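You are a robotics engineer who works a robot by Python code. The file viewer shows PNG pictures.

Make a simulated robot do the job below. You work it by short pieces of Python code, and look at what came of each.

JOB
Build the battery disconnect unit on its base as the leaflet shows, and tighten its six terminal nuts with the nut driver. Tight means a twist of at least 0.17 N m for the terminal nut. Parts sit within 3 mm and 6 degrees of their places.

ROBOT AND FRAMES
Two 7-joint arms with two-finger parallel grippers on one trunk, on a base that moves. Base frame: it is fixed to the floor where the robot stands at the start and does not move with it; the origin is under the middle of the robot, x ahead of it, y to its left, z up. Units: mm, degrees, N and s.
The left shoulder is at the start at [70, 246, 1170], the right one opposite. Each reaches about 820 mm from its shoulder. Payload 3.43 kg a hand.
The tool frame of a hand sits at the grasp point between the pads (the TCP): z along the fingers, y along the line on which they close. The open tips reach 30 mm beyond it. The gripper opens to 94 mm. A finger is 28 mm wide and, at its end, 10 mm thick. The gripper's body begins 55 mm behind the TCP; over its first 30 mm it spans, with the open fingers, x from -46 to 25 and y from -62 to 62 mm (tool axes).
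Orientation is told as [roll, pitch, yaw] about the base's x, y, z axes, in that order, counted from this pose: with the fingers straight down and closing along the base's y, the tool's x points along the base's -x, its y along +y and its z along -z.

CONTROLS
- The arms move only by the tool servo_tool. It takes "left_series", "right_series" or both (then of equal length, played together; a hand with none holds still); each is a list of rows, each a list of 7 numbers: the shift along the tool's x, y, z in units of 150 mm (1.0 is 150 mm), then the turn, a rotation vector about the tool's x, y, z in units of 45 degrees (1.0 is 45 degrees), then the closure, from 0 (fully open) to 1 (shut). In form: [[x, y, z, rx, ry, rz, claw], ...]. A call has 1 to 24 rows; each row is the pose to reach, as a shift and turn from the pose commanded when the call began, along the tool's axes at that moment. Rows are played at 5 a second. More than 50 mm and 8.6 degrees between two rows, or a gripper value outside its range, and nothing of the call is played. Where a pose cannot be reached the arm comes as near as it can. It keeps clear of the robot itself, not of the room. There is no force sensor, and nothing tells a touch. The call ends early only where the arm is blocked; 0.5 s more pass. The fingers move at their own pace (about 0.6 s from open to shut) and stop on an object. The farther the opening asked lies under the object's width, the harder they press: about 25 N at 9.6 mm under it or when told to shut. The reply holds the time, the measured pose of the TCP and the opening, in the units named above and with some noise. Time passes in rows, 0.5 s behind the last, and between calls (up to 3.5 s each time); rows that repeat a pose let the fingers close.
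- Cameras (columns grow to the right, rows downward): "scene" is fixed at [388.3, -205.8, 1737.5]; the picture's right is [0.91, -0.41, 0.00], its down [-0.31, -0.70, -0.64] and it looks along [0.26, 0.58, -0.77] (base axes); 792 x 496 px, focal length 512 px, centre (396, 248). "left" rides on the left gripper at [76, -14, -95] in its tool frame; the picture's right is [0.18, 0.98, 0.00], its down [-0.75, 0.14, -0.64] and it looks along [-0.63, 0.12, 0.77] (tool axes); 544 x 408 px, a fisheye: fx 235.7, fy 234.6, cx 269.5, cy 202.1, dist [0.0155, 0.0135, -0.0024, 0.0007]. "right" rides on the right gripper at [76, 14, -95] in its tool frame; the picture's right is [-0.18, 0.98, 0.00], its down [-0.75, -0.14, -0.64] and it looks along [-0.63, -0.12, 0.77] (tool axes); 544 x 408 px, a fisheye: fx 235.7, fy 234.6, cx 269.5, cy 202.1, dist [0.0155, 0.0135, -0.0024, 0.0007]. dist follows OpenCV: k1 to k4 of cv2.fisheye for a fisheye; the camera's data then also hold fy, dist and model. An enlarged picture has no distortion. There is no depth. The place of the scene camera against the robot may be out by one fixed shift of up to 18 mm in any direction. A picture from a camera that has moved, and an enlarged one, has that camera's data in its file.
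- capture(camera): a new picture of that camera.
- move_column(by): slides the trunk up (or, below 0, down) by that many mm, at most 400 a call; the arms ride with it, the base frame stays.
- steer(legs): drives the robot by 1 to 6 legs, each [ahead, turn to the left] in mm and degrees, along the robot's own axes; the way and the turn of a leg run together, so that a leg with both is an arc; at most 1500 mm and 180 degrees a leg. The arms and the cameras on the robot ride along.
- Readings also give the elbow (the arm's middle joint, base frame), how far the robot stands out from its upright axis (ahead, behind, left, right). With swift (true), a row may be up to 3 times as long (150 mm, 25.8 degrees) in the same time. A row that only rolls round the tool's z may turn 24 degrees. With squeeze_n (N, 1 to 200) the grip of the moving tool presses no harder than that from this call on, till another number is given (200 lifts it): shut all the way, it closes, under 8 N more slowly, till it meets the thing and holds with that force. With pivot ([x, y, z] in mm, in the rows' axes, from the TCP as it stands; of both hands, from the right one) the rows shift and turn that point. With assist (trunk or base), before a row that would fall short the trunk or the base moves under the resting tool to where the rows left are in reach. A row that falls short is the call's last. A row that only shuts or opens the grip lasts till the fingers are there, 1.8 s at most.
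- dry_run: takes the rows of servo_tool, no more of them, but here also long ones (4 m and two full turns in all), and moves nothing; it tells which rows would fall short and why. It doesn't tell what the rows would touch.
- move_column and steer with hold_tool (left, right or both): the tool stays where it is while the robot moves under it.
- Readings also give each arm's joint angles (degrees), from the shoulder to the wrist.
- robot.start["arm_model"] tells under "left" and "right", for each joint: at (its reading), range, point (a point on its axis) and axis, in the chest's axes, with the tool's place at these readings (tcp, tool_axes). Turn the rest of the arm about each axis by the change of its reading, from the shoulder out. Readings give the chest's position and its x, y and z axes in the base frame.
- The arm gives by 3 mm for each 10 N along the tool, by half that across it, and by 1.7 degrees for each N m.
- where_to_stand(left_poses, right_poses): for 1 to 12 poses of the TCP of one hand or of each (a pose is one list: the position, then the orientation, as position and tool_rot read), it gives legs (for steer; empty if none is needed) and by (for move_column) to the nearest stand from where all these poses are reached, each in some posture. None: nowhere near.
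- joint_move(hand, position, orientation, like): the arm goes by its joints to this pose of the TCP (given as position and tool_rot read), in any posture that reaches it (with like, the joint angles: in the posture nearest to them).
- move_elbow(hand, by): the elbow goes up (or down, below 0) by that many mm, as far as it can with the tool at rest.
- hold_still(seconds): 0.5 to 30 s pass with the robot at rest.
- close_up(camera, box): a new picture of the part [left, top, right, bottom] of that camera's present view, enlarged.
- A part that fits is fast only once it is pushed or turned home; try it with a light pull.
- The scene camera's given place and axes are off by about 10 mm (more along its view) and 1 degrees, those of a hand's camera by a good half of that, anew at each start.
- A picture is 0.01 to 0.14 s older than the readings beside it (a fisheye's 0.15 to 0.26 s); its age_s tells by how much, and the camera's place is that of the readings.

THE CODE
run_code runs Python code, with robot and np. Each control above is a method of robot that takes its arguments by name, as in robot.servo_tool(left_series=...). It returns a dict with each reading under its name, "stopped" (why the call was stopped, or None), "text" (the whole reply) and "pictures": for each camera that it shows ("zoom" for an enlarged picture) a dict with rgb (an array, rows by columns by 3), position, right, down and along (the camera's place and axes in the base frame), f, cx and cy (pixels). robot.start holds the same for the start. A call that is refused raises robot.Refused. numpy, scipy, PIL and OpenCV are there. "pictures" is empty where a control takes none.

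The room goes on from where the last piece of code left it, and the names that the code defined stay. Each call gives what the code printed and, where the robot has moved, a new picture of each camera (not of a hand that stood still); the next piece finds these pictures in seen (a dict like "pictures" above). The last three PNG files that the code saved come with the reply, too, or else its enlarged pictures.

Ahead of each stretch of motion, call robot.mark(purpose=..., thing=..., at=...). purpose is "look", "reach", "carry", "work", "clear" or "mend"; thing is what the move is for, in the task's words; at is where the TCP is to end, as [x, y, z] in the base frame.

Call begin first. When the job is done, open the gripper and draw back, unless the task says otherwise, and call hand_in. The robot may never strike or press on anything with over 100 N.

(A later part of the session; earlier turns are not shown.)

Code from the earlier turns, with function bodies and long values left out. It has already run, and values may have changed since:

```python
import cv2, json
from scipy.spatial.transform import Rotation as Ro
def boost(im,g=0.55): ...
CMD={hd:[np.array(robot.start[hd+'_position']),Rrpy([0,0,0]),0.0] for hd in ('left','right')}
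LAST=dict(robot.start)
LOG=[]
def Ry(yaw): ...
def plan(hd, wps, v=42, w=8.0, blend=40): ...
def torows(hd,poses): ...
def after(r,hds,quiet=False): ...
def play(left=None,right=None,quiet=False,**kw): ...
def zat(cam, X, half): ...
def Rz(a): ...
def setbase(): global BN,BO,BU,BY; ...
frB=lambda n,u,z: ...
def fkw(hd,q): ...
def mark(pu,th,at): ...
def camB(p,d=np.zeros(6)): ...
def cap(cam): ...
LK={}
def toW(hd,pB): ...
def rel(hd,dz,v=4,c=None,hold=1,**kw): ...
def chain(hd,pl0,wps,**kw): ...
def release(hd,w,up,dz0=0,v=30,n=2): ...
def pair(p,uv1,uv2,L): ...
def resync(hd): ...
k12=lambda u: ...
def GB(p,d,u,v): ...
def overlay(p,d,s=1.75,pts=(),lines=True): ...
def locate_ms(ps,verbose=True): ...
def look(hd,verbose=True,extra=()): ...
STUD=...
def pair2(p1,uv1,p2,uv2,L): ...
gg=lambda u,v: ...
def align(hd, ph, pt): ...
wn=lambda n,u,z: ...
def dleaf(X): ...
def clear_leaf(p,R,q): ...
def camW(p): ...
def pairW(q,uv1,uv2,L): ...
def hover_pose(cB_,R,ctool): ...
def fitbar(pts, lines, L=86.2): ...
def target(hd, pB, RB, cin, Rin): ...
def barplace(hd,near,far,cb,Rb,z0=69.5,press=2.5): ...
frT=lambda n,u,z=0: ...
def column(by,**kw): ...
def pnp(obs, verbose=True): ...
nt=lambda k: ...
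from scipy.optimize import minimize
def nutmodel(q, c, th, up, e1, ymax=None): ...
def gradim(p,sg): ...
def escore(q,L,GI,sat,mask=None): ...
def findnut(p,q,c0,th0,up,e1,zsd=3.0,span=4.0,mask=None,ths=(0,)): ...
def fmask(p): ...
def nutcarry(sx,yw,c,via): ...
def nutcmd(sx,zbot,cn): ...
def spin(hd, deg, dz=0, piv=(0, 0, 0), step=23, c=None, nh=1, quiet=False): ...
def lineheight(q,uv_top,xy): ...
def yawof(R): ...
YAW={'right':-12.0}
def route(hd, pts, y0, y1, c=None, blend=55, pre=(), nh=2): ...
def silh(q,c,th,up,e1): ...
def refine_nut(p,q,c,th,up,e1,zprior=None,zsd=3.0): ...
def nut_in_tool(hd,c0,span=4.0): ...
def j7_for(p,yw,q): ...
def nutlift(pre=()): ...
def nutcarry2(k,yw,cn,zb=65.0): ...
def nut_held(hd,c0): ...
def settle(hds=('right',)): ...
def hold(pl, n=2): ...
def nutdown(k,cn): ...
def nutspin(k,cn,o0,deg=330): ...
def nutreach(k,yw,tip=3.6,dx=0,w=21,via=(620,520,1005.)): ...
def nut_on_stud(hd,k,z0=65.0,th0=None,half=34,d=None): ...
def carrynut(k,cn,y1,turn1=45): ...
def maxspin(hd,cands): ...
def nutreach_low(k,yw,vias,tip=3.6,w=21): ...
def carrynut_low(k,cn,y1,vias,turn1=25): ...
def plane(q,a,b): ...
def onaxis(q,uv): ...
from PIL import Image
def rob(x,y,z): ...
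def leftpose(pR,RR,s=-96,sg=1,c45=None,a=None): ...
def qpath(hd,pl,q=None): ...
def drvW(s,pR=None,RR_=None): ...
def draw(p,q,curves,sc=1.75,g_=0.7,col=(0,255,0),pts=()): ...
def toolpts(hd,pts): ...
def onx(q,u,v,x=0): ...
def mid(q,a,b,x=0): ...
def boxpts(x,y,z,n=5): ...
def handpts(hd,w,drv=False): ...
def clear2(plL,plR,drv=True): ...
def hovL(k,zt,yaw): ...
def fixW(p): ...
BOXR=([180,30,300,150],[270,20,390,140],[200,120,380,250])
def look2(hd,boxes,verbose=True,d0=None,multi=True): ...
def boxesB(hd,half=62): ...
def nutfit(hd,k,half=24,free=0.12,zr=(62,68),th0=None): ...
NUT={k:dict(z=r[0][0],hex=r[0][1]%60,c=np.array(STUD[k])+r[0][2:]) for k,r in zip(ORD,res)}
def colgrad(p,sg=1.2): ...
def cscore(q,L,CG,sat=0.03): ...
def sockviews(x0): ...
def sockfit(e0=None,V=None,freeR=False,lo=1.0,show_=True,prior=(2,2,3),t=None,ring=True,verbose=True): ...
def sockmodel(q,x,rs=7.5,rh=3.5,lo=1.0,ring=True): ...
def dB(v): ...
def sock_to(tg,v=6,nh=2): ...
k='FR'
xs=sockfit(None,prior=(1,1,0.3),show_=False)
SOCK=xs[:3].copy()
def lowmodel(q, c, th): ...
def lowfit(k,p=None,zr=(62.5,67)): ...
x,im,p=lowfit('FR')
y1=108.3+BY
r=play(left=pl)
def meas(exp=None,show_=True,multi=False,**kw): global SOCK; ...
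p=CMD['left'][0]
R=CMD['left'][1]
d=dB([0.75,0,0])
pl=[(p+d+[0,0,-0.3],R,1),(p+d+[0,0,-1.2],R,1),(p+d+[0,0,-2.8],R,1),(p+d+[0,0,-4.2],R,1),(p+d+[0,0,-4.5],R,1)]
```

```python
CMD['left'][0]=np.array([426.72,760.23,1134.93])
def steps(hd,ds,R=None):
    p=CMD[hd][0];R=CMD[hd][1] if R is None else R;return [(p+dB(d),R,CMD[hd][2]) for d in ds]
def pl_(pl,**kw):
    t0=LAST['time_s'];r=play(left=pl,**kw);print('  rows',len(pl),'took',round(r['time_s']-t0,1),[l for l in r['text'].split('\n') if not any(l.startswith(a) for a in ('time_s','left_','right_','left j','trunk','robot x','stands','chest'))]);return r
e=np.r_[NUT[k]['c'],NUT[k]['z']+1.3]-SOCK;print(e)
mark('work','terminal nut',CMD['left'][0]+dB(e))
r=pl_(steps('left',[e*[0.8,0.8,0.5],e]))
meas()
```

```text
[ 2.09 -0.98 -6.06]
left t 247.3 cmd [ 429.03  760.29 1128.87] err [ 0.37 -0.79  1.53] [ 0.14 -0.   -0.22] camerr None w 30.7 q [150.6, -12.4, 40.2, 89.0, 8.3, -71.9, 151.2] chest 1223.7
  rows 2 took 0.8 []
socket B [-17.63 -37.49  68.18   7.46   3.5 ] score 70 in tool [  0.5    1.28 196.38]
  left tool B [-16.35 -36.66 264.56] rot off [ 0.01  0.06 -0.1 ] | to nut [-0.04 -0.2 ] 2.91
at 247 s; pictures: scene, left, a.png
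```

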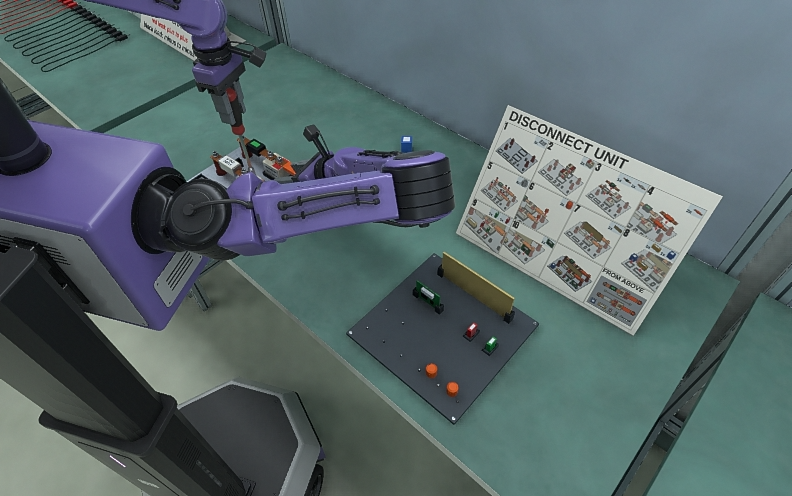

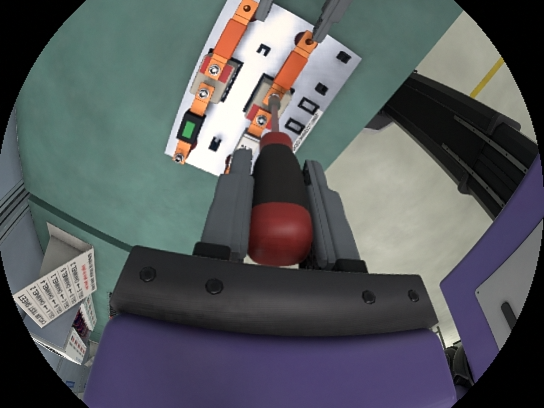

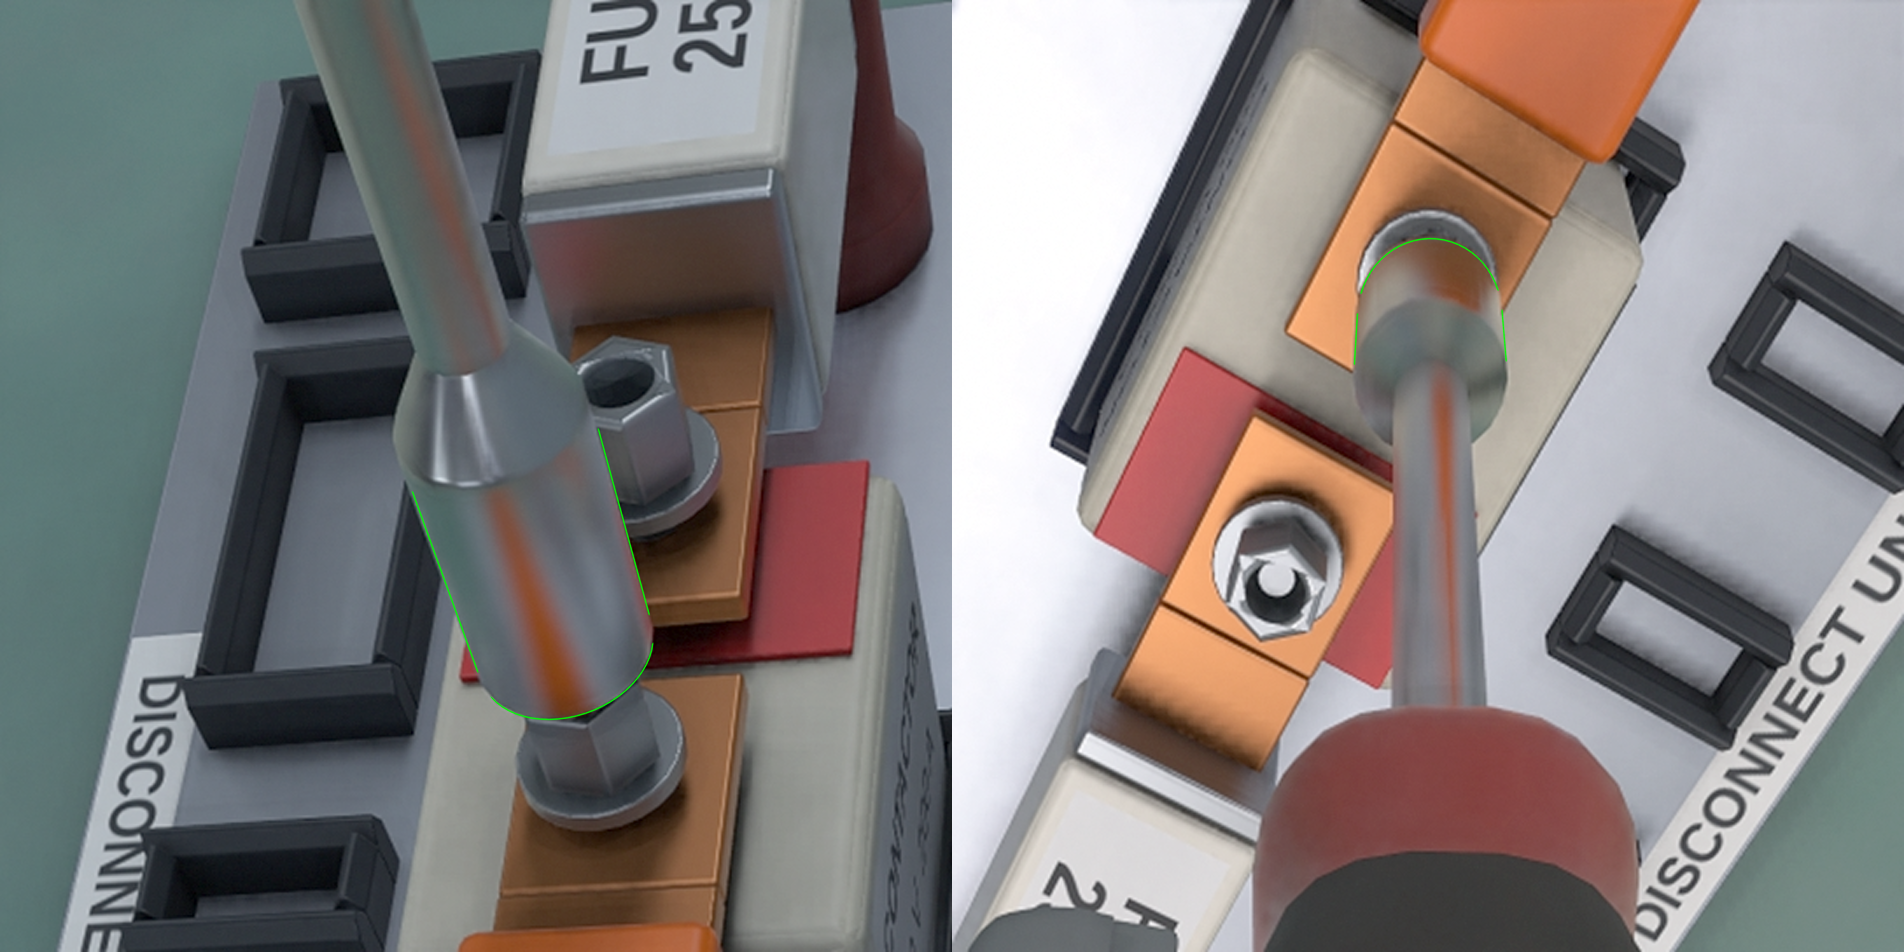

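```python
mark('work','terminal nut',CMD['left'][0]+[0,0,-4.6])
r=pl_(steps('left',[[0,0,-2.3],[0,0,-4.6]]));settle(('left',))
print(LAST['left_position'],LAST['left_position']-CMD['left'][0])
meas()
```

```text
left t 248.1 cmd [ 429.03  760.29 1124.27] err [ 0.07 -1.29  5.73] [ 0.21 -0.07 -0.22] camerr None w 30.7 q [150.4, -12.6, 40.1, 88.8, 8.3, -71.9, 151.1] chest 1223.3
  rows 2 took 0.8 []
[429.2, 759.0, 1129.9] [ 0.17 -1.29  5.63]
socket B [-17.3  -37.34  65.94   7.46   3.5 ] score 72 in tool [  0.44   1.23 196.64]
  left tool B [-16.3  -36.83 262.58] rot off [ 0.09 -0.01 -0.09] | to nut [ 0.28 -0.05] 0.68
at 249 s; pictures: scene, a.png
```

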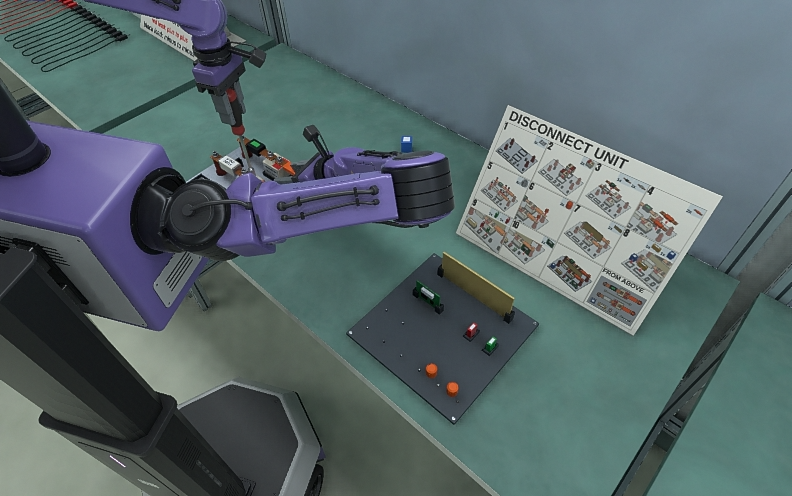

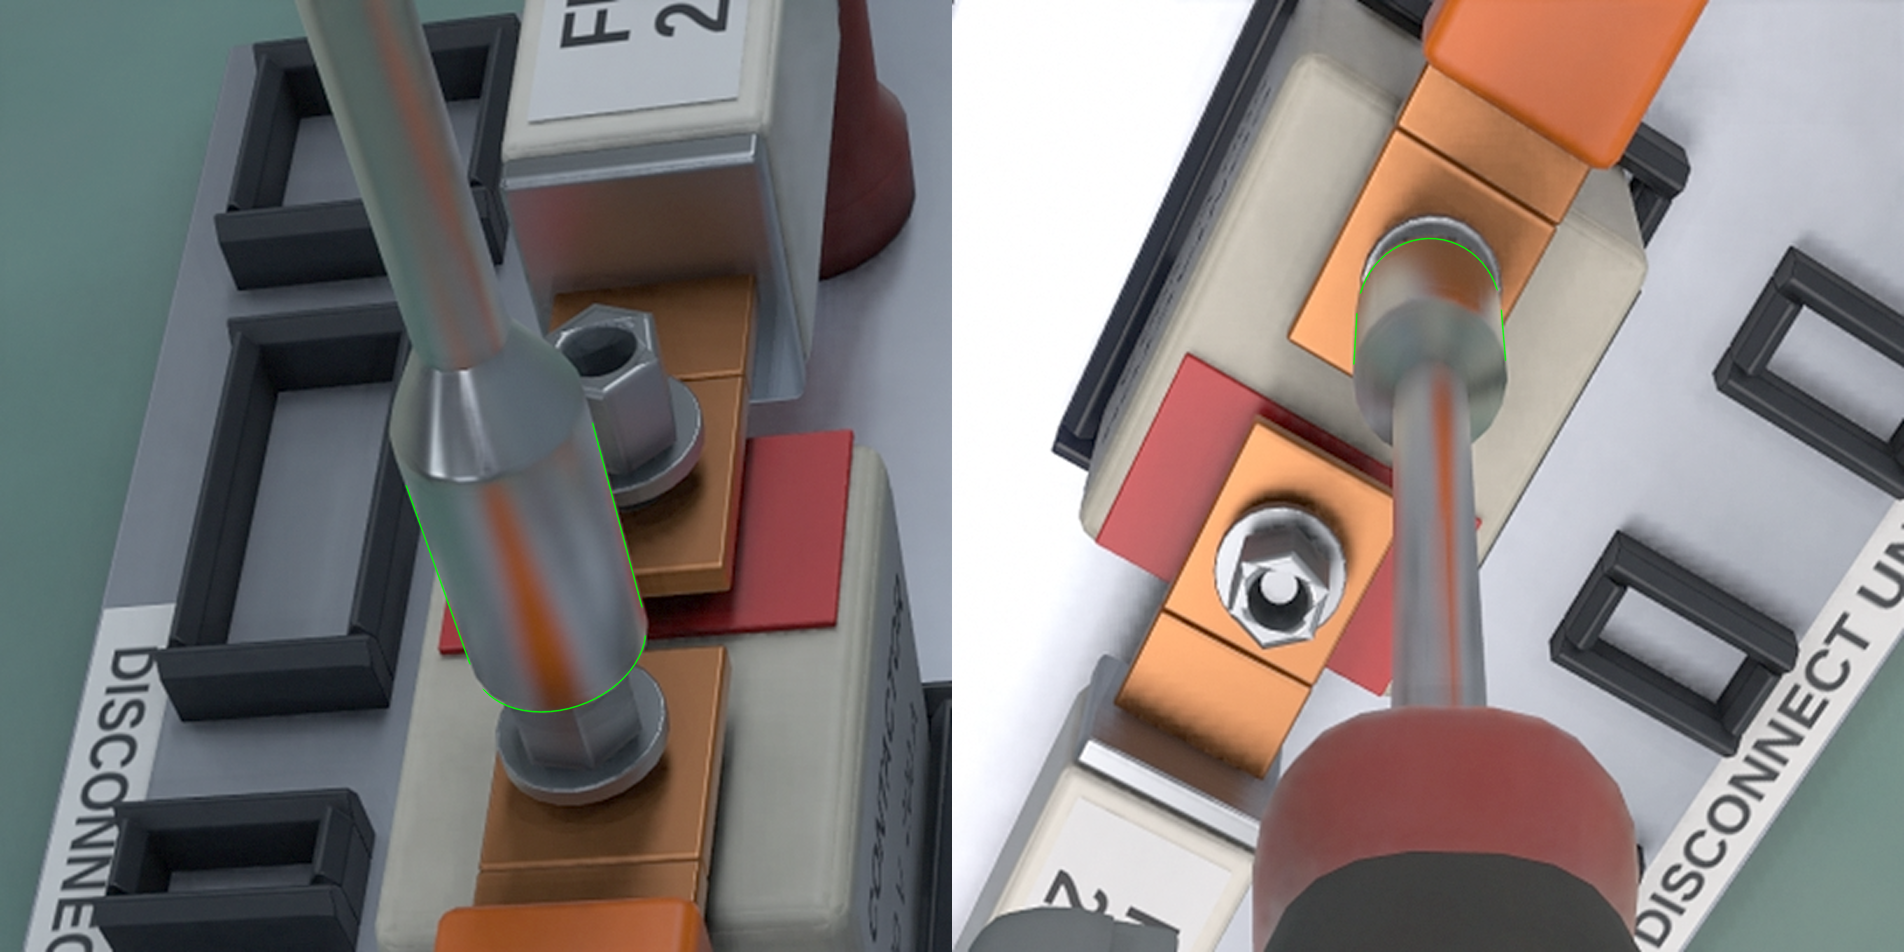

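```python
prev={}
for l in LOG:
    t,hd,c,Rc,pm,Rm,q,ch,pc=l
    if hd in prev:
        a=prev[hd];dc=c-a[2]
        if 0.05<np.linalg.norm(dc)<13: print(hd[0],t,'dt',round(t-a[0],1),'dcmd',dc.round(1),'dmeas',(pm-a[4]).round(1),'errz',round(pm[2]-c[2],1),'rot',round(np.degrees(Ro.from_matrix(Rc@a[3].T).magnitude())))
    prev[hd]=l
```

```text
r 28.1 dt 0.7 dcmd [ 0.  0. -3.] dmeas [ 0.   0.1 -0.1] errz 8.6 rot 0
r 29.2 dt 1.1 dcmd [0.  0.  8.1] dmeas [ 0.  -0.2  0.2] errz 0.7 rot 0
r 46.7 dt 1.3 dcmd [0.  0.  9.3] dmeas [0.2 0.2 0.3] errz -1.1 rot 0
r 47.4 dt 0.7 dcmd [0.  0.  1.3] dmeas [0.1 0.2 0.2] errz -2.2 rot 0
l 57.1 dt 0.7 dcmd [ 0.   0.  -3.5] dmeas [ 0.  -0.1 -0.1] errz 4.7 rot 0
l 58.4 dt 1.3 dcmd [0.  0.  6.9] dmeas [-1.9  1.   2.5] errz 0.2 rot 0
r 109.1 dt 0.9 dcmd [-1.  -0.5  0. ] dmeas [-2.5 -0.6 -1.7] errz -0.2 rot 0
r 115.6 dt 1.4 dcmd [ 0.4  0.8 -7.7] dmeas [ 1.1  0.6 -7.9] errz 0.6 rot 0
r 116.9 dt 1.3 dcmd [ 0.  0. -5.] dmeas [-0.3 -0.2 -0.1] errz 5.5 rot 0
r 120.6 dt 3.7 dcmd [-0.5 -0.6  0. ] dmeas [-1.1  0.1 -1.3] errz 4.2 rot 45
r 121.4 dt 0.8 dcmd [0.  0.  5.4] dmeas [0.1 0.  0.1] errz -1.1 rot 0
r 136.4 dt 1.2 dcmd [ -1.1   1.5 -11.3] dmeas [-1.   1.6 -7. ] errz 3.6 rot 0
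r 140.3 dt 3.9 dcmd [-0.4 -0.3  0. ] dmeas [-1.   0.  -1.9] errz 1.7 rot 30
r 141.1 dt 0.8 dcmd [0.  0.  4.9] dmeas [-0.1  0.1  0. ] errz -3.2 rot 0
r 157.2 dt 1.3 dcmd [ -0.6   0.3 -12.1] dmeas [ 0.1  0.  -8.8] errz 3.8 rot 0
r 160.9 dt 3.7 dcmd [-0.   0.1  0. ] dmeas [-1.2 -0.1 -0.7] errz 3.1 rot 40
r 161.7 dt 0.8 dcmd [0.  0.  4.5] dmeas [0.2 0.1 0.2] errz -1.3 rot 0
r 177.7 dt 1.4 dcmd [  1.1   0.6 -12.2] dmeas [ 1.2 -0.5 -8.4] errz 3.1 rot 0
r 181.0 dt 3.3 dcmd [-0.2  0.1  0. ] dmeas [-1.3 -0.1  0.1] errz 3.2 rot 75
r 181.9 dt 0.9 dcmd [0.  0.  4.3] dmeas [0.  0.1 0. ] errz -1.2 rot 0
r 195.7 dt 1.2 dcmd [ -0.7   0.9 -11.9] dmeas [-1.8  0.6 -6.4] errz 3.4 rot 0
r 199.4 dt 3.7 dcmd [-0.2  0.   0. ] dmeas [ 0.2 -0.9 -0.3] errz 3.1 rot 45
r 200.2 dt 0.8 dcmd [0.  0.  4.6] dmeas [0.1 0.1 0.2] errz -1.3 rot 0
r 215.2 dt 1.2 dcmd [ -1.    0.3 -12.1] dmeas [-1.2 -0.6 -8.1] errz 2.9 rot 0
r 219.1 dt 3.9 dcmd [-0.5 -0.   0. ] dmeas [ 0.4  0.4 -0.5] errz 2.4 rot 30
r 219.9 dt 0.8 dcmd [0.  0.  4.9] dmeas [0.1 0.2 0.2] errz -2.3 rot 0
l 233.6 dt 1.2 dcmd [-1.4  1.2 -1.9] dmeas [-1.2  0.8 -1.2] errz -0.1 rot 0
l 241.4 dt 1.3 dcmd [ -1.    1.1 -11.5] dmeas [ -0.9   1.4 -11.4] errz 0.5 rot 0
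l 242.3 dt 0.9 dcmd [ 0.7  0.3 -4.5] dmeas [ 0.   0.  -0.1] errz 4.9 rot 0
l 246.5 dt 2.3 dcmd [0.  0.  5.6] dmeas [0.  1.3 5.7] errz 4.9 rot 33
l 247.3 dt 0.8 dcmd [ 1.6 -0.3 -1.6] dmeas [ 2.6 -1.2 -4.9] errz 1.5 rot 0
l 248.1 dt 0.8 dcmd [ 0.   0.  -4.6] dmeas [-0.3 -0.5 -0.4] errz 5.7 rot 0
at 249 s; pictures: none, as the robot has not moved
```

```python
print(' '.join(f"{l[0]}:{l[2][2]:.0f}/{l[4][2]-l[2][2]:.1f}" for l in LOG if l[1]=='right'))
print(' '.join(f"{l[0]}:{l[2][2]:.0f}/{l[4][2]-l[2][2]:.1f}" for l in LOG if l[1]=='left'))
print(LAST['text'])
for dz in (2,4,8,20):
    print(dz,robot.dry_run(left_series=[[0,0,dz/150,0,0,0,1]])['text'])
```

```text
14.9:1205/-0.1 19.4:1030/0.9 22.2:910/0.9 25.9:942/0.4 27.4:913/5.7 28.1:910/8.6 29.2:918/0.7 31.0:986/-1.1 36.3:976/-0.5 38.5:910/0.8 43.9:943/0.1 45.4:911/7.9 46.7:921/-1.1 47.4:922/-2.2 49.4:1024/-0.0 51.5:1024/-0.0 54.7:965/-0.1 56.4:898/2.4 66.3:964/1.1 68.1:940/3.9 69.8:1003/0.5 73.6:954/-0.6 76.1:892/1.0 80.8:972/1.1 82.8:942/5.3 84.4:999/-1.0 88.9:947/0.2 91.2:890/0.7 96.0:969/0.1 98.0:940/3.6 99.7:1012/-0.2 101.4:1012/-0.5 102.8:1067/-0.8 106.9:924/1.0 108.2:900/1.5 109.1:900/-0.2 114.2:965/0.8 115.6:958/0.6 116.9:953/5.5 120.6:953/4.2 121.4:958/-1.1 122.9:998/-1.3 127.4:900/0.7 128.2:900/0.5 129.8:975/1.8 134.7:966/-0.5 135.2:966/-0.7 136.4:955/3.6 140.3:955/1.7 141.1:959/-3.2 142.7:999/0.5 147.1:900/1.2 148.1:900/1.3 151.0:1010/0.6 155.9:966/0.5 157.2:954/3.8 160.9:954/3.1 161.7:959/-1.3 163.2:998/0.9 167.2:900/0.9 167.9:900/0.7 170.6:1000/0.6 173.6:1005/0.3 176.3:966/-0.7 177.7:954/3.1 181.0:954/3.2 181.9:959/-1.2 183.4:998/-1.2 187.7:900/-0.2 188.6:900/-0.5 191.7:988/-0.4 194.5:966/-2.1 195.7:954/3.4 199.4:954/3.1 200.2:958/-1.3 201.8:998/-0.2 206.1:900/-0.6 206.8:900/-0.9 209.1:942/-0.2 214.0:965/-1.1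 215.2:953/2.9 219.1:953/2.4 219.9:958/-2.3 221.5:998/-1.0 225.3:896/1.4 226.5:896/1.1 230.3:1110/-0.6 240.1:975/-0.4
2.6:975/0.0 4.7:896/0.8 7.5:1060/-0.5 14.9:1060/0.4 51.5:1060/-1.3 54.7:966/-1.0 56.4:946/1.3 57.1:942/4.7 58.4:949/0.2 62.0:1057/0.8 101.4:1057/-1.4 102.8:1112/-1.2 230.3:1197/-0.2 232.4:1131/-0.7 233.6:1129/-0.1 240.1:1141/0.4 241.4:1129/0.5 242.3:1125/4.9 244.2:1125/4.8 246.5:1130/4.9 247.3:1129/1.5 248.1:1124/5.7 248.6:1124/5.6
time_s: 248.6
left_position: [429.2, 759.0, 1129.9]
left_tool_rot: [-0.2, -0.1, 134.7]
left_gripper_width: 30.7
left_joint angles: [150.4, -12.6, 40.1, 88.8, 8.3, -71.9, 151.1]
left_elbow: [126.3, 733.3, 1453.3]
right_position: [509.0, 672.1, 974.9]
right_tool_rot: [0.4, 61.8, -54.7]
right_gripper_width: 48.2
right_joint angles: [119.4, 71.0, 28.3, 120.4, 2.4, -28.2, 77.7]
right_elbow: [611.4, 256.4, 1251.7]
trunk travel left (down, up): [-803.0, 37.0]
robot x, y, heading: [101.4, 450.0, 49.9]
stands out: [500.0, 272.0, 311.0, 592.0]
chest position: [103.0, 453.7, 1223.2]
chest axes: [[0.6431, 0.7658, 0.0008], [-0.7658, 0.6431, 0.0], [-0.0005, -0.0006, 1.0]]
2 every row is in reach
4 every row is in reach
8 every row is in reach
20 every row is in reach
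at 249 s; pictures: scene
```

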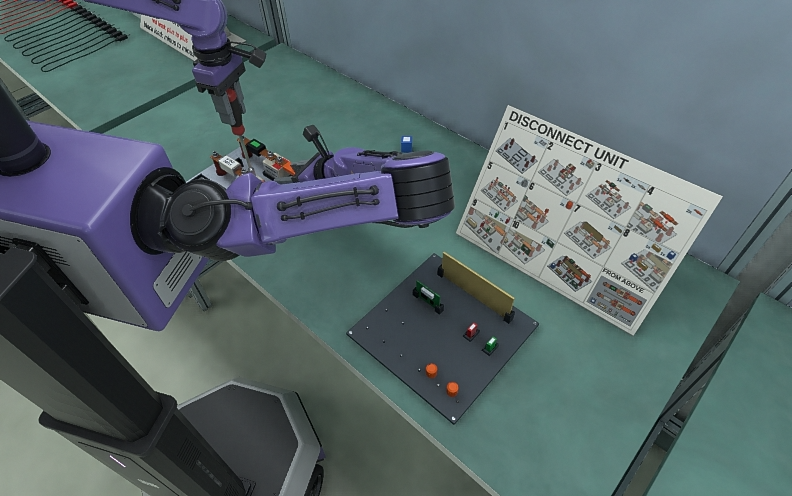

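```python
r=pl_(steps('left',[[-0.2,0,-3.5]]));settle(('left',))
print(LAST['left_position'],LAST['left_position']-CMD['left'][0],LAST['chest position'],LAST['chest axes'][2],LAST['right_position'])
meas();print(LK['right']['d'])
```

```text
left t 249.2 cmd [ 428.85  760.2  1120.77] err [-0.25 -0.7   8.53] [ 0.35 -0.21 -0.12] camerr None w 30.7 q [150.4, -12.7, 40.1, 88.8, 8.3, -71.8, 151.1] chest 1223.3
  rows 1 took 0.6 []
[428.7, 759.5, 1129.3] [-0.15 -0.7   8.53] [102.5, 453.3, 1223.2] [-0.001, -0.001, 1.0] [508.6, 671.8, 975.1]
socket B [-17.21 -37.35  65.86   7.46   3.5 ] score 73 in tool [  0.35   1.1  196.68]
  left tool B [-16.42 -37.21 262.55] rot off [ 0.16 -0.04 -0.08] | to nut [ 0.38 -0.06] 0.6
[-3.21 -1.62 -0.42 -0.22 -0.11  0.12]
at 250 s; pictures: scene, a.png
```

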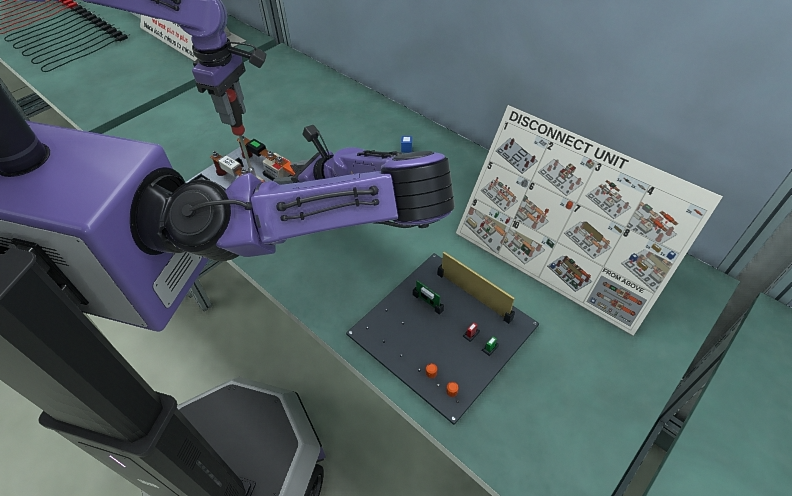

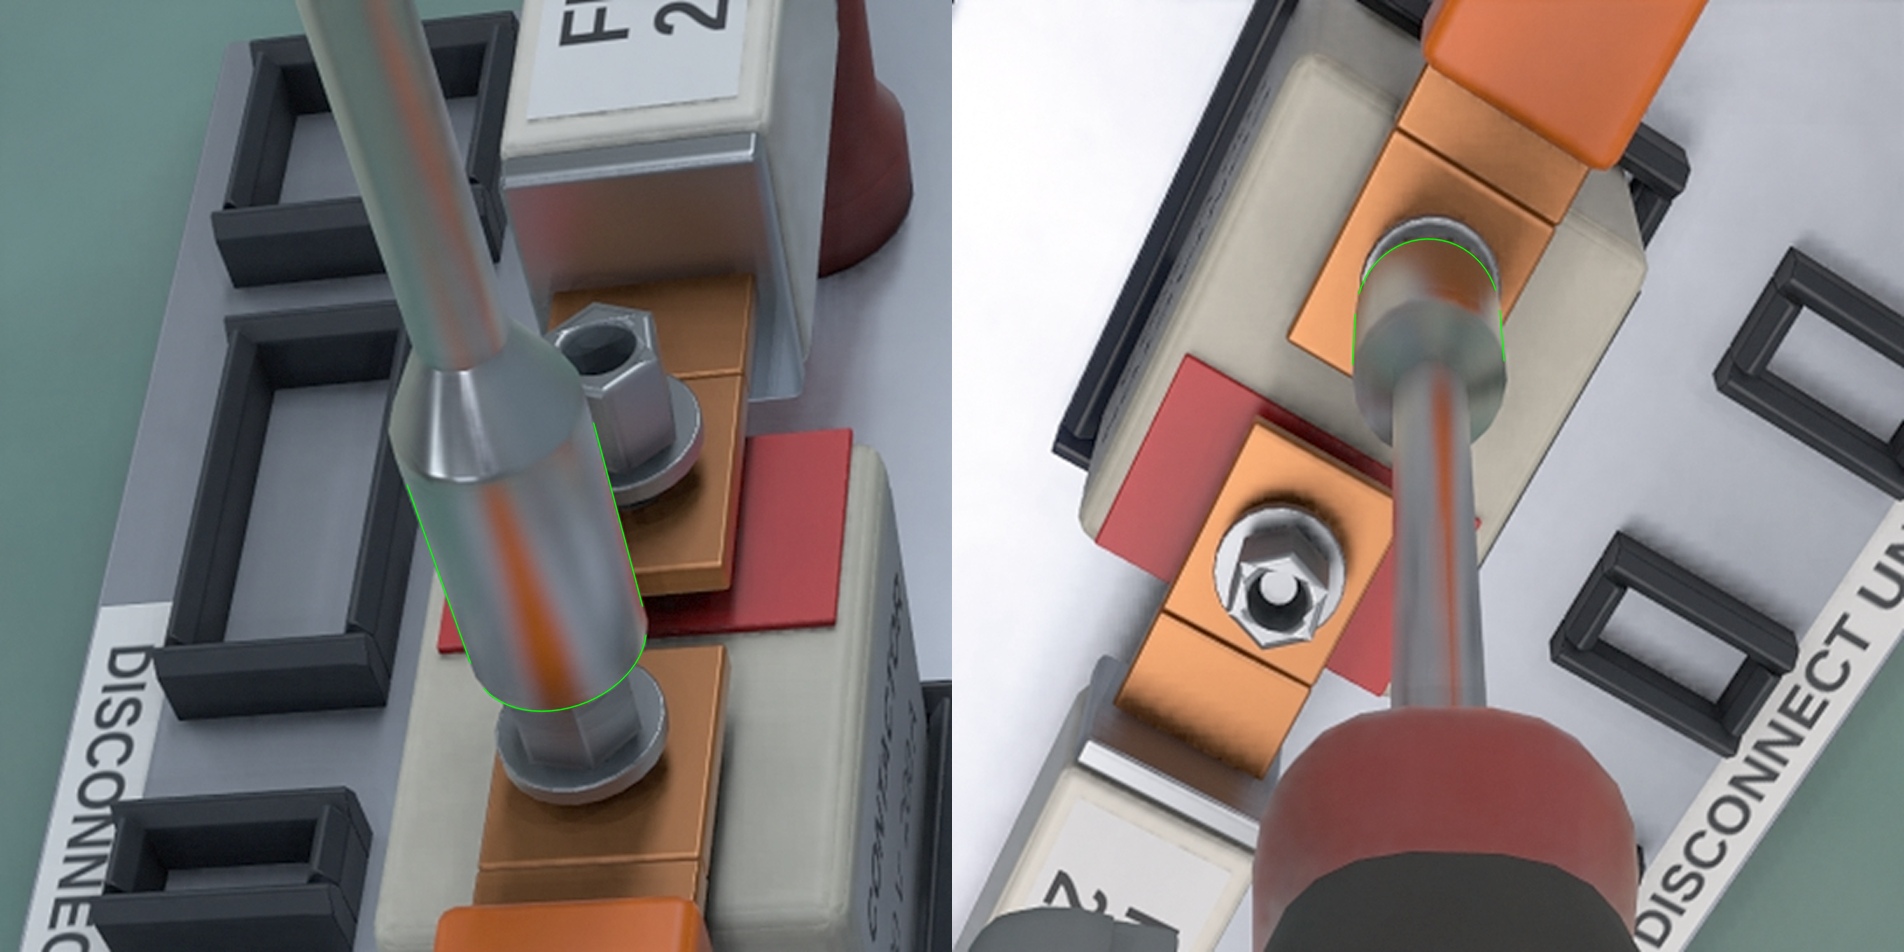

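```python
PIV=np.array([0.5,1.2,0])
def roll(seq,c=None,quiet=False,**kw):
    # seq: (clockwise angle, rise) per row, about the driver's axis
    c=CMD['left'][2] if c is None else c;t0=LAST['time_s']
    rows=[[0.,0.,float(-z/150),0.,0.,float(a/45),float(c)] for a,z in seq]
    r=robot.servo_tool(left_series=rows,pivot=[float(a) for a in PIV],**kw)
    a,z=seq[-1];p,R,_=CMD['left'];R1=R@Rz(a);CMD['left']=[p+R@PIV+R@np.array([0,0,-z])-R1@PIV,R1,c];YAW['left']-=a;after(r,['left'],quiet)
    if r['stopped']: raise RuntimeError('stopped')
    return r
mark('work','terminal nut',CMD['left'][0]+[0,0,4.5])
r=roll([(0,4.5),(7,4.5),(14,4.5),(21,4.5),(28,4.5),(36,4.5)]);settle(('left',))
print(LAST['left_position']-CMD['left'][0],LAST['chest position'],LAST['chest axes'][2],LAST['right_position'])
meas();x,im,p=lowfit('FR')
```

```text
left t 251.4 cmd [ 429.46  759.68 1125.27] err [ 0.24 -0.58  3.13] [ 0.33 -0.15  0.38] camerr None w 30.7 q [145.1, -7.0, 46.4, 89.0, -2.5, -74.3, 124.2] chest 1223.0
[ 0.24 -0.68  3.13] [103.2, 454.0, 1223.0] [-0.0003, -0.0004, 1.0] [509.2, 672.3, 975.0]
socket B [-17.26 -37.41  65.87   7.46   3.5 ] score 75 in tool [  0.36   1.09 196.67]
  left tool B [-16.83 -37.91 262.53] rot off [ 0.15 -0.21  0.33] | to nut [ 0.33 -0.12] 0.6
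FR low fit z 65.54 hex 16.8 score 50
at 252 s; pictures: scene, left, a.png
```

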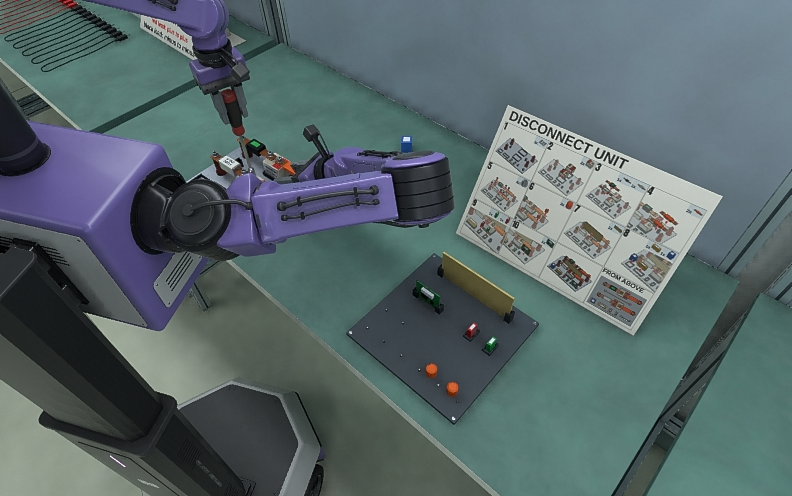

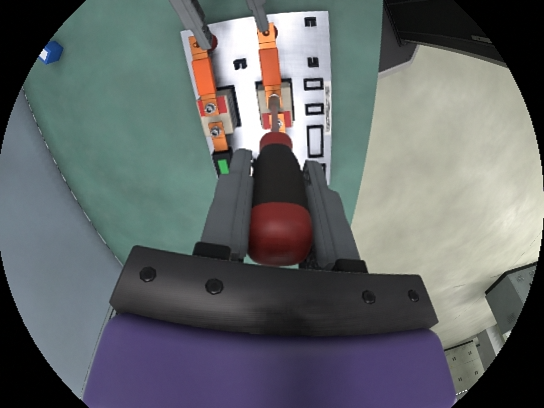

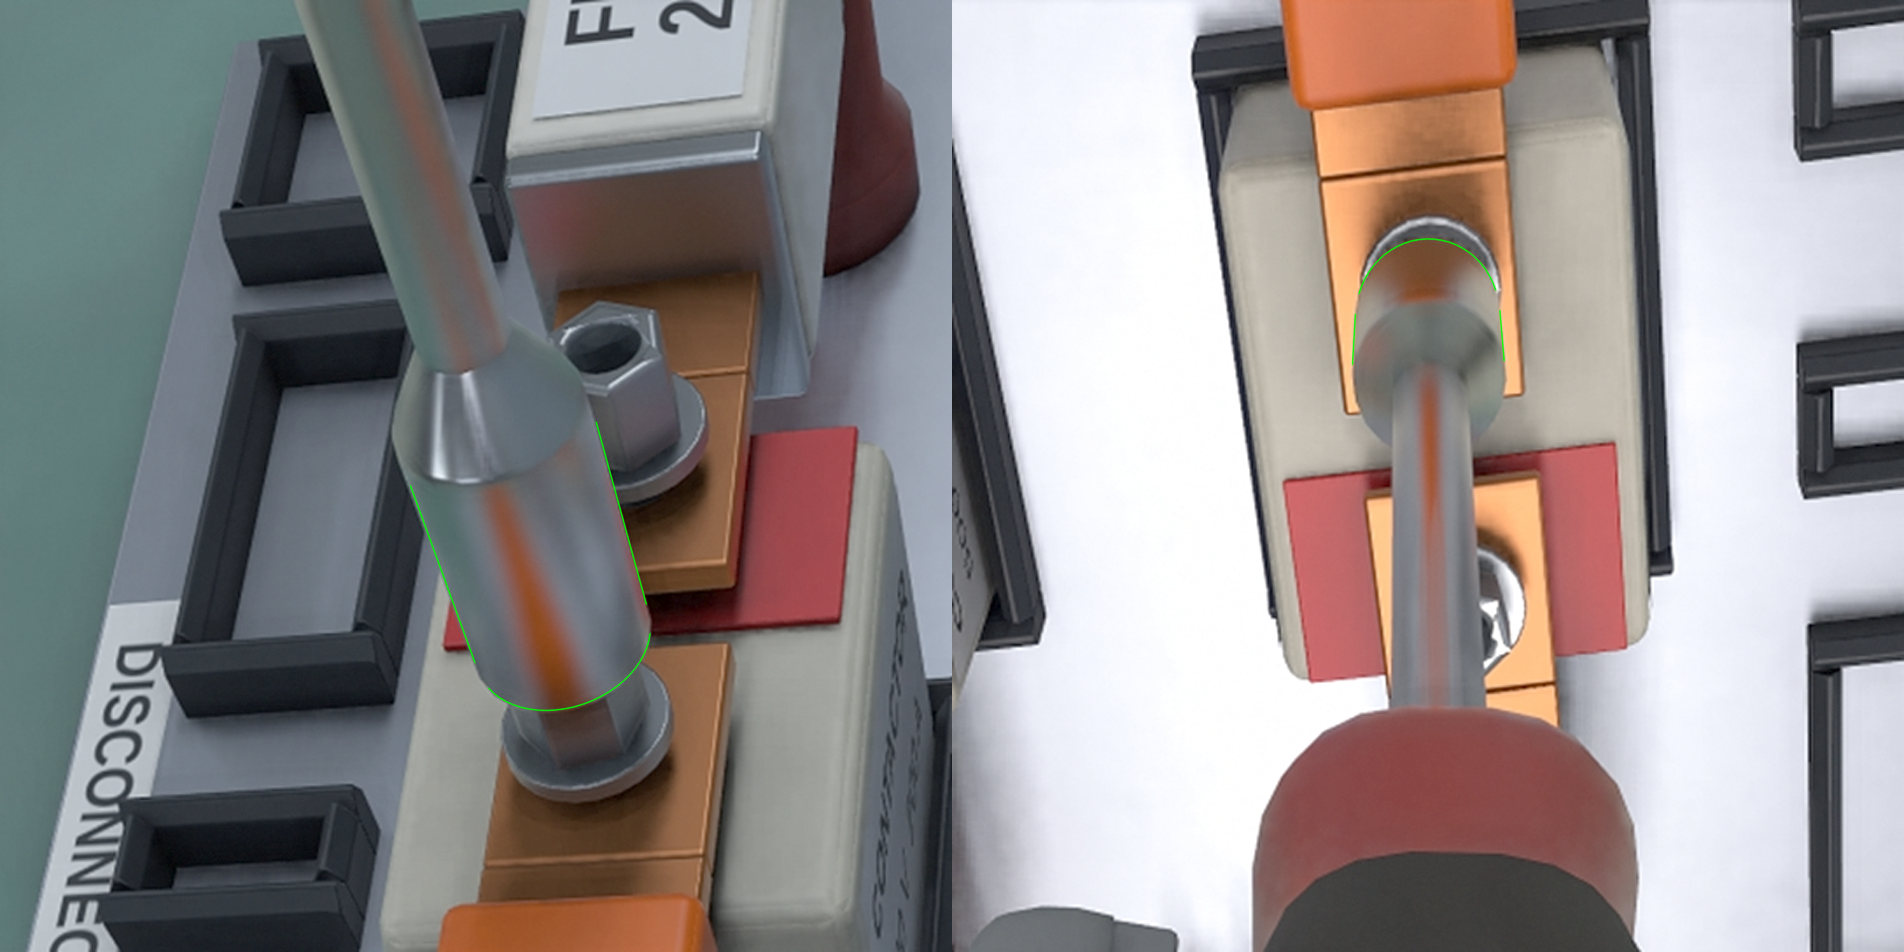

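```python
def ramp(deg,dz=0,step=23,z0=0):
    n=int(np.ceil(abs(deg)/step))+1;s=np.ones(n);s[0]=s[-1]=0.5;s=np.cumsum(s)/s.sum();return [(deg*a,z0+dz*a) for a in s]
m=maxspin('left',[330,315,300,285]);print(m)
deg=min(m,300)
r=roll(ramp(deg,-0.8));settle(('left',))
print(LAST['left_position']-CMD['left'][0],LAST['chest position'],LAST['chest axes'][2],LAST['right_position'])
meas();x,im,p=lowfit('FR')
```

```text
330
left t 255.5 cmd [ 428.32  760.3  1124.47] err [-0.72 -1.8  -0.17] [ 0.02 -0.22  0.08] camerr None w 30.5 q [87.2, 8.2, 107.3, 89.8, -42.1, -135.8, -119.4] chest 1224.4
[-0.72 -2.   -0.17] [104.4, 453.2, 1224.3] [0.0001, -0.0001, 1.0] [510.3, 672.6, 975.4]
socket B [-17.51 -37.52  62.02   7.46   3.5 ] score 72 in tool [ -0.11   0.22 196.22]
  left tool B [-18.04 -37.02 258.24] rot off [-0.13 -0.22  0.1 ] | to nut [ 0.08 -0.23] -3.24
FR low fit z 64.68 hex 56.3 score 48
at 256 s; pictures: scene, left, a.png
```

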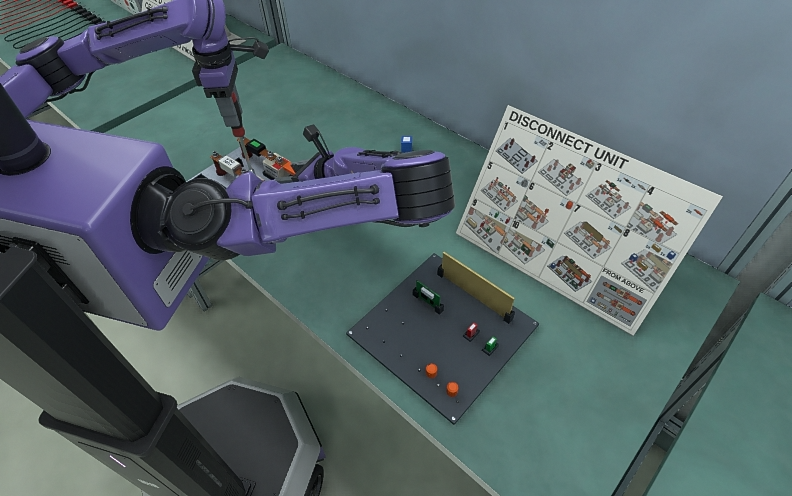

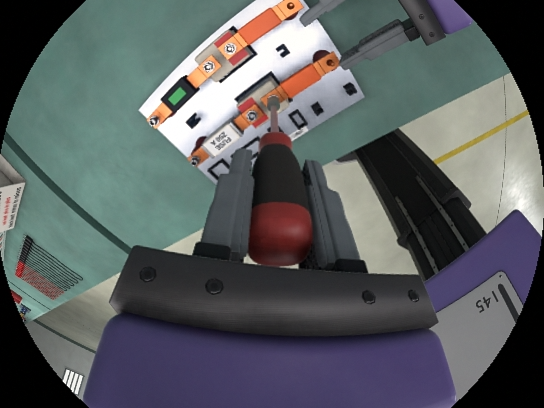

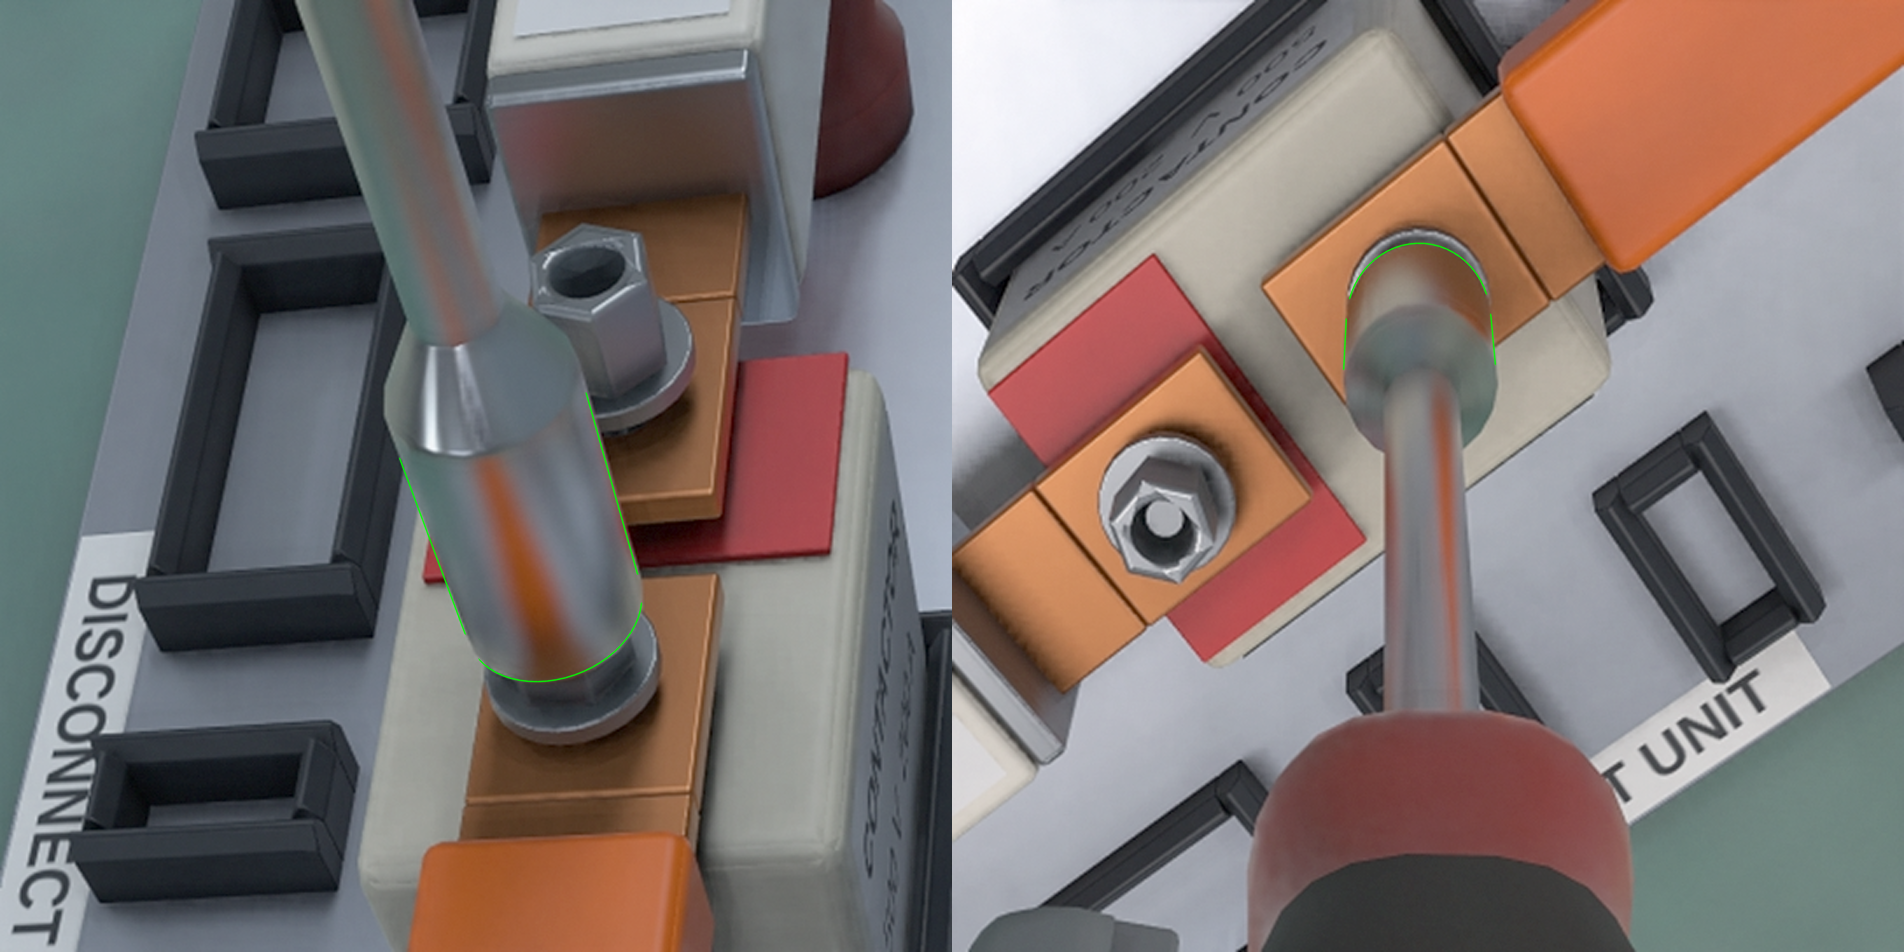

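```python
print(LAST['left_elbow'],LAST['stands out'],[ (k_,v) for k_,v in r.items() if 'allow' in k_])
print(maxspin('left',[150,120,100,80,60,40]),maxspin('left',[-480,-450,-420,-390,-360]))
q=np.array(LAST['left_joint angles']);print(fkw('left',q)[2].round())
FRlog=dict(turn=336)
```

```text
[136.3, 898.3, 1219.5] [504.0, 272.0, 324.0, 592.0] [("left joints allow a turn about the tool's z of", [70.0, -360.0])]
Traceback (most recent call last):
  File "code126", line 3, in <module>
    print(maxspin('left',[150,120,100,80,60,40]),maxspin('left',[-480,-450,-420,-390,-360]))
                                                 ~~~~~~~^^^^^^^^^^^^^^^^^^^^^^^^^^^^^^^^^^^
  File "code86", line 5, in maxspin
    tx=robot.dry_run(**{hd+'_series':rows})['text']
       ~~~~~~~~~~~~~^^^^^^^^^^^^^^^^^^^^^^^
Refused: -9.333333333333334 is not a number from -8.88889 to 8.88889
at 256 s; pictures: scene
```

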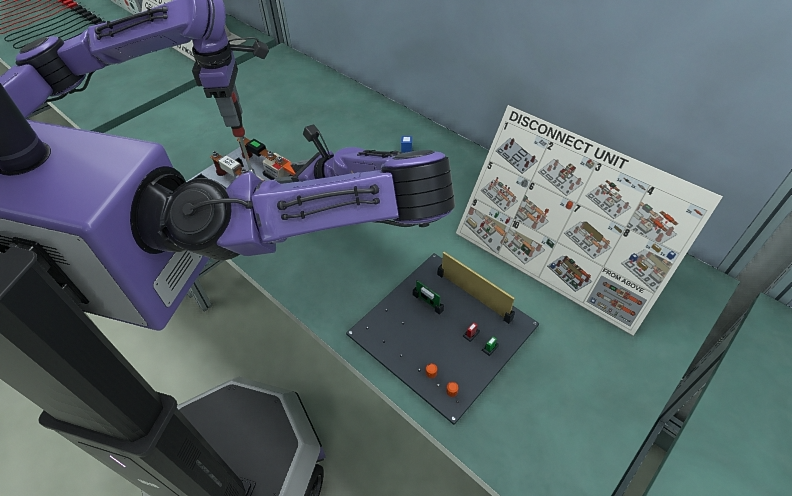

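```python
PIV=np.array([0.2,0.6,0])
seq=[(12,0),(24,0),(17,3),(9,6.3)]+[(9+a,6.3) for a,z in ramp(-360)]
mark('work','terminal nut',CMD['left'][0]+[0,0,6.3])
r=roll(seq);settle(('left',));FRlog['turn']+=24
print(YAW['left'],LAST['left_position']-CMD['left'][0])
TIP=np.array([0.2,0.6,196.4]);meas()
x,im=nutfit('right','FR',20);Image.fromarray(im).save('b.png')
```

```text
left t 261.5 cmd [ 428.42  760.29 1130.77] err [-2.32  0.31  0.23] [-0.03 -0.45 -0.02] camerr None w 30.5 q [154.0, -15.5, 36.9, 89.7, 15.0, -70.8, 161.2] chest 1223.2
Traceback (most recent call last):
  File "code127", line 5, in <module>
    r=roll(seq);settle(('left',));FRlog['turn']+=24
                                  ^^^^^
NameError: name 'FRlog' is not defined
at 262 s; pictures: scene, left
```

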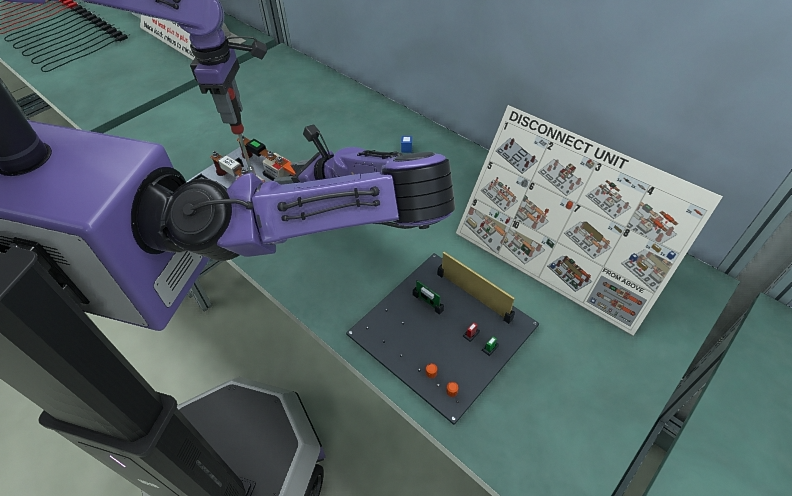

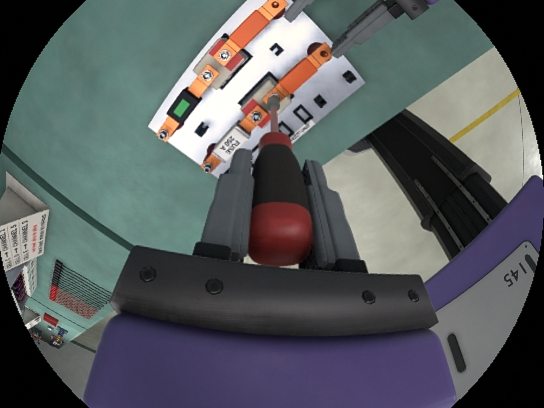

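```python
print(YAW['left'],LAST['left_position']-CMD['left'][0])
TIP=np.array([0.2,0.6,196.4]);meas()
def lowfit(k,p=None,zr=(62.5,67),verbose=True):
    p=fixW(zat('right',frB(*STUD[k],61),20 if k[0]!='P' else 15)) if p is None else p;q=camB(p,LK['right']['d']);GI=gradim(p,1.3)
    f=lambda x:-escore(q,lowmodel(q,np.array([*NUT[k]['c'],x[0]]),x[1]),GI,0.04)
    cand=sorted((f([z,t]),z,t) for z in np.arange(*zr,0.15) for t in np.arange(0,60,3))[:3]
    s=min((minimize(f,[z,t],method='Nelder-Mead',options=dict(initial_simplex=np.array([z,t])+np.vstack([np.zeros(2),np.diag([.1,2])]),xatol=0.01,fatol=0.01)) for _,z,t in cand),key=lambda s:s.fun);x=s.x
    if verbose: print(k,'low fit z',round(x[0],2),'hex',round(x[1]%60,1),'score',round(-s.fun))
    return x,draw(p,q,lowmodel(q,np.array([*NUT[k]['c'],x[0]]),x[1]),sc=1.75),p
x,im,p=lowfit('FR')
Image.fromarray(np.hstack([im,cv2.resize(boost(p['rgb'],0.7),None,fx=1.75,fy=1.75,interpolation=cv2.INTER_CUBIC)])).save('b.png')
```

```text
149.91627581724416 [-2.42  0.41  0.33]
socket B [-16.54 -36.16  68.55   7.46   3.5 ] score 72 in tool [ -0.11   0.21 196.09]
  left tool B [-17.29 -35.15 264.64] rot off [-0.29 -0.29  0.21] | to nut [1.05 1.13] 3.29
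FR low fit z 64.66 hex 40.3 score 52
at 262 s; pictures: a.png, b.png
```

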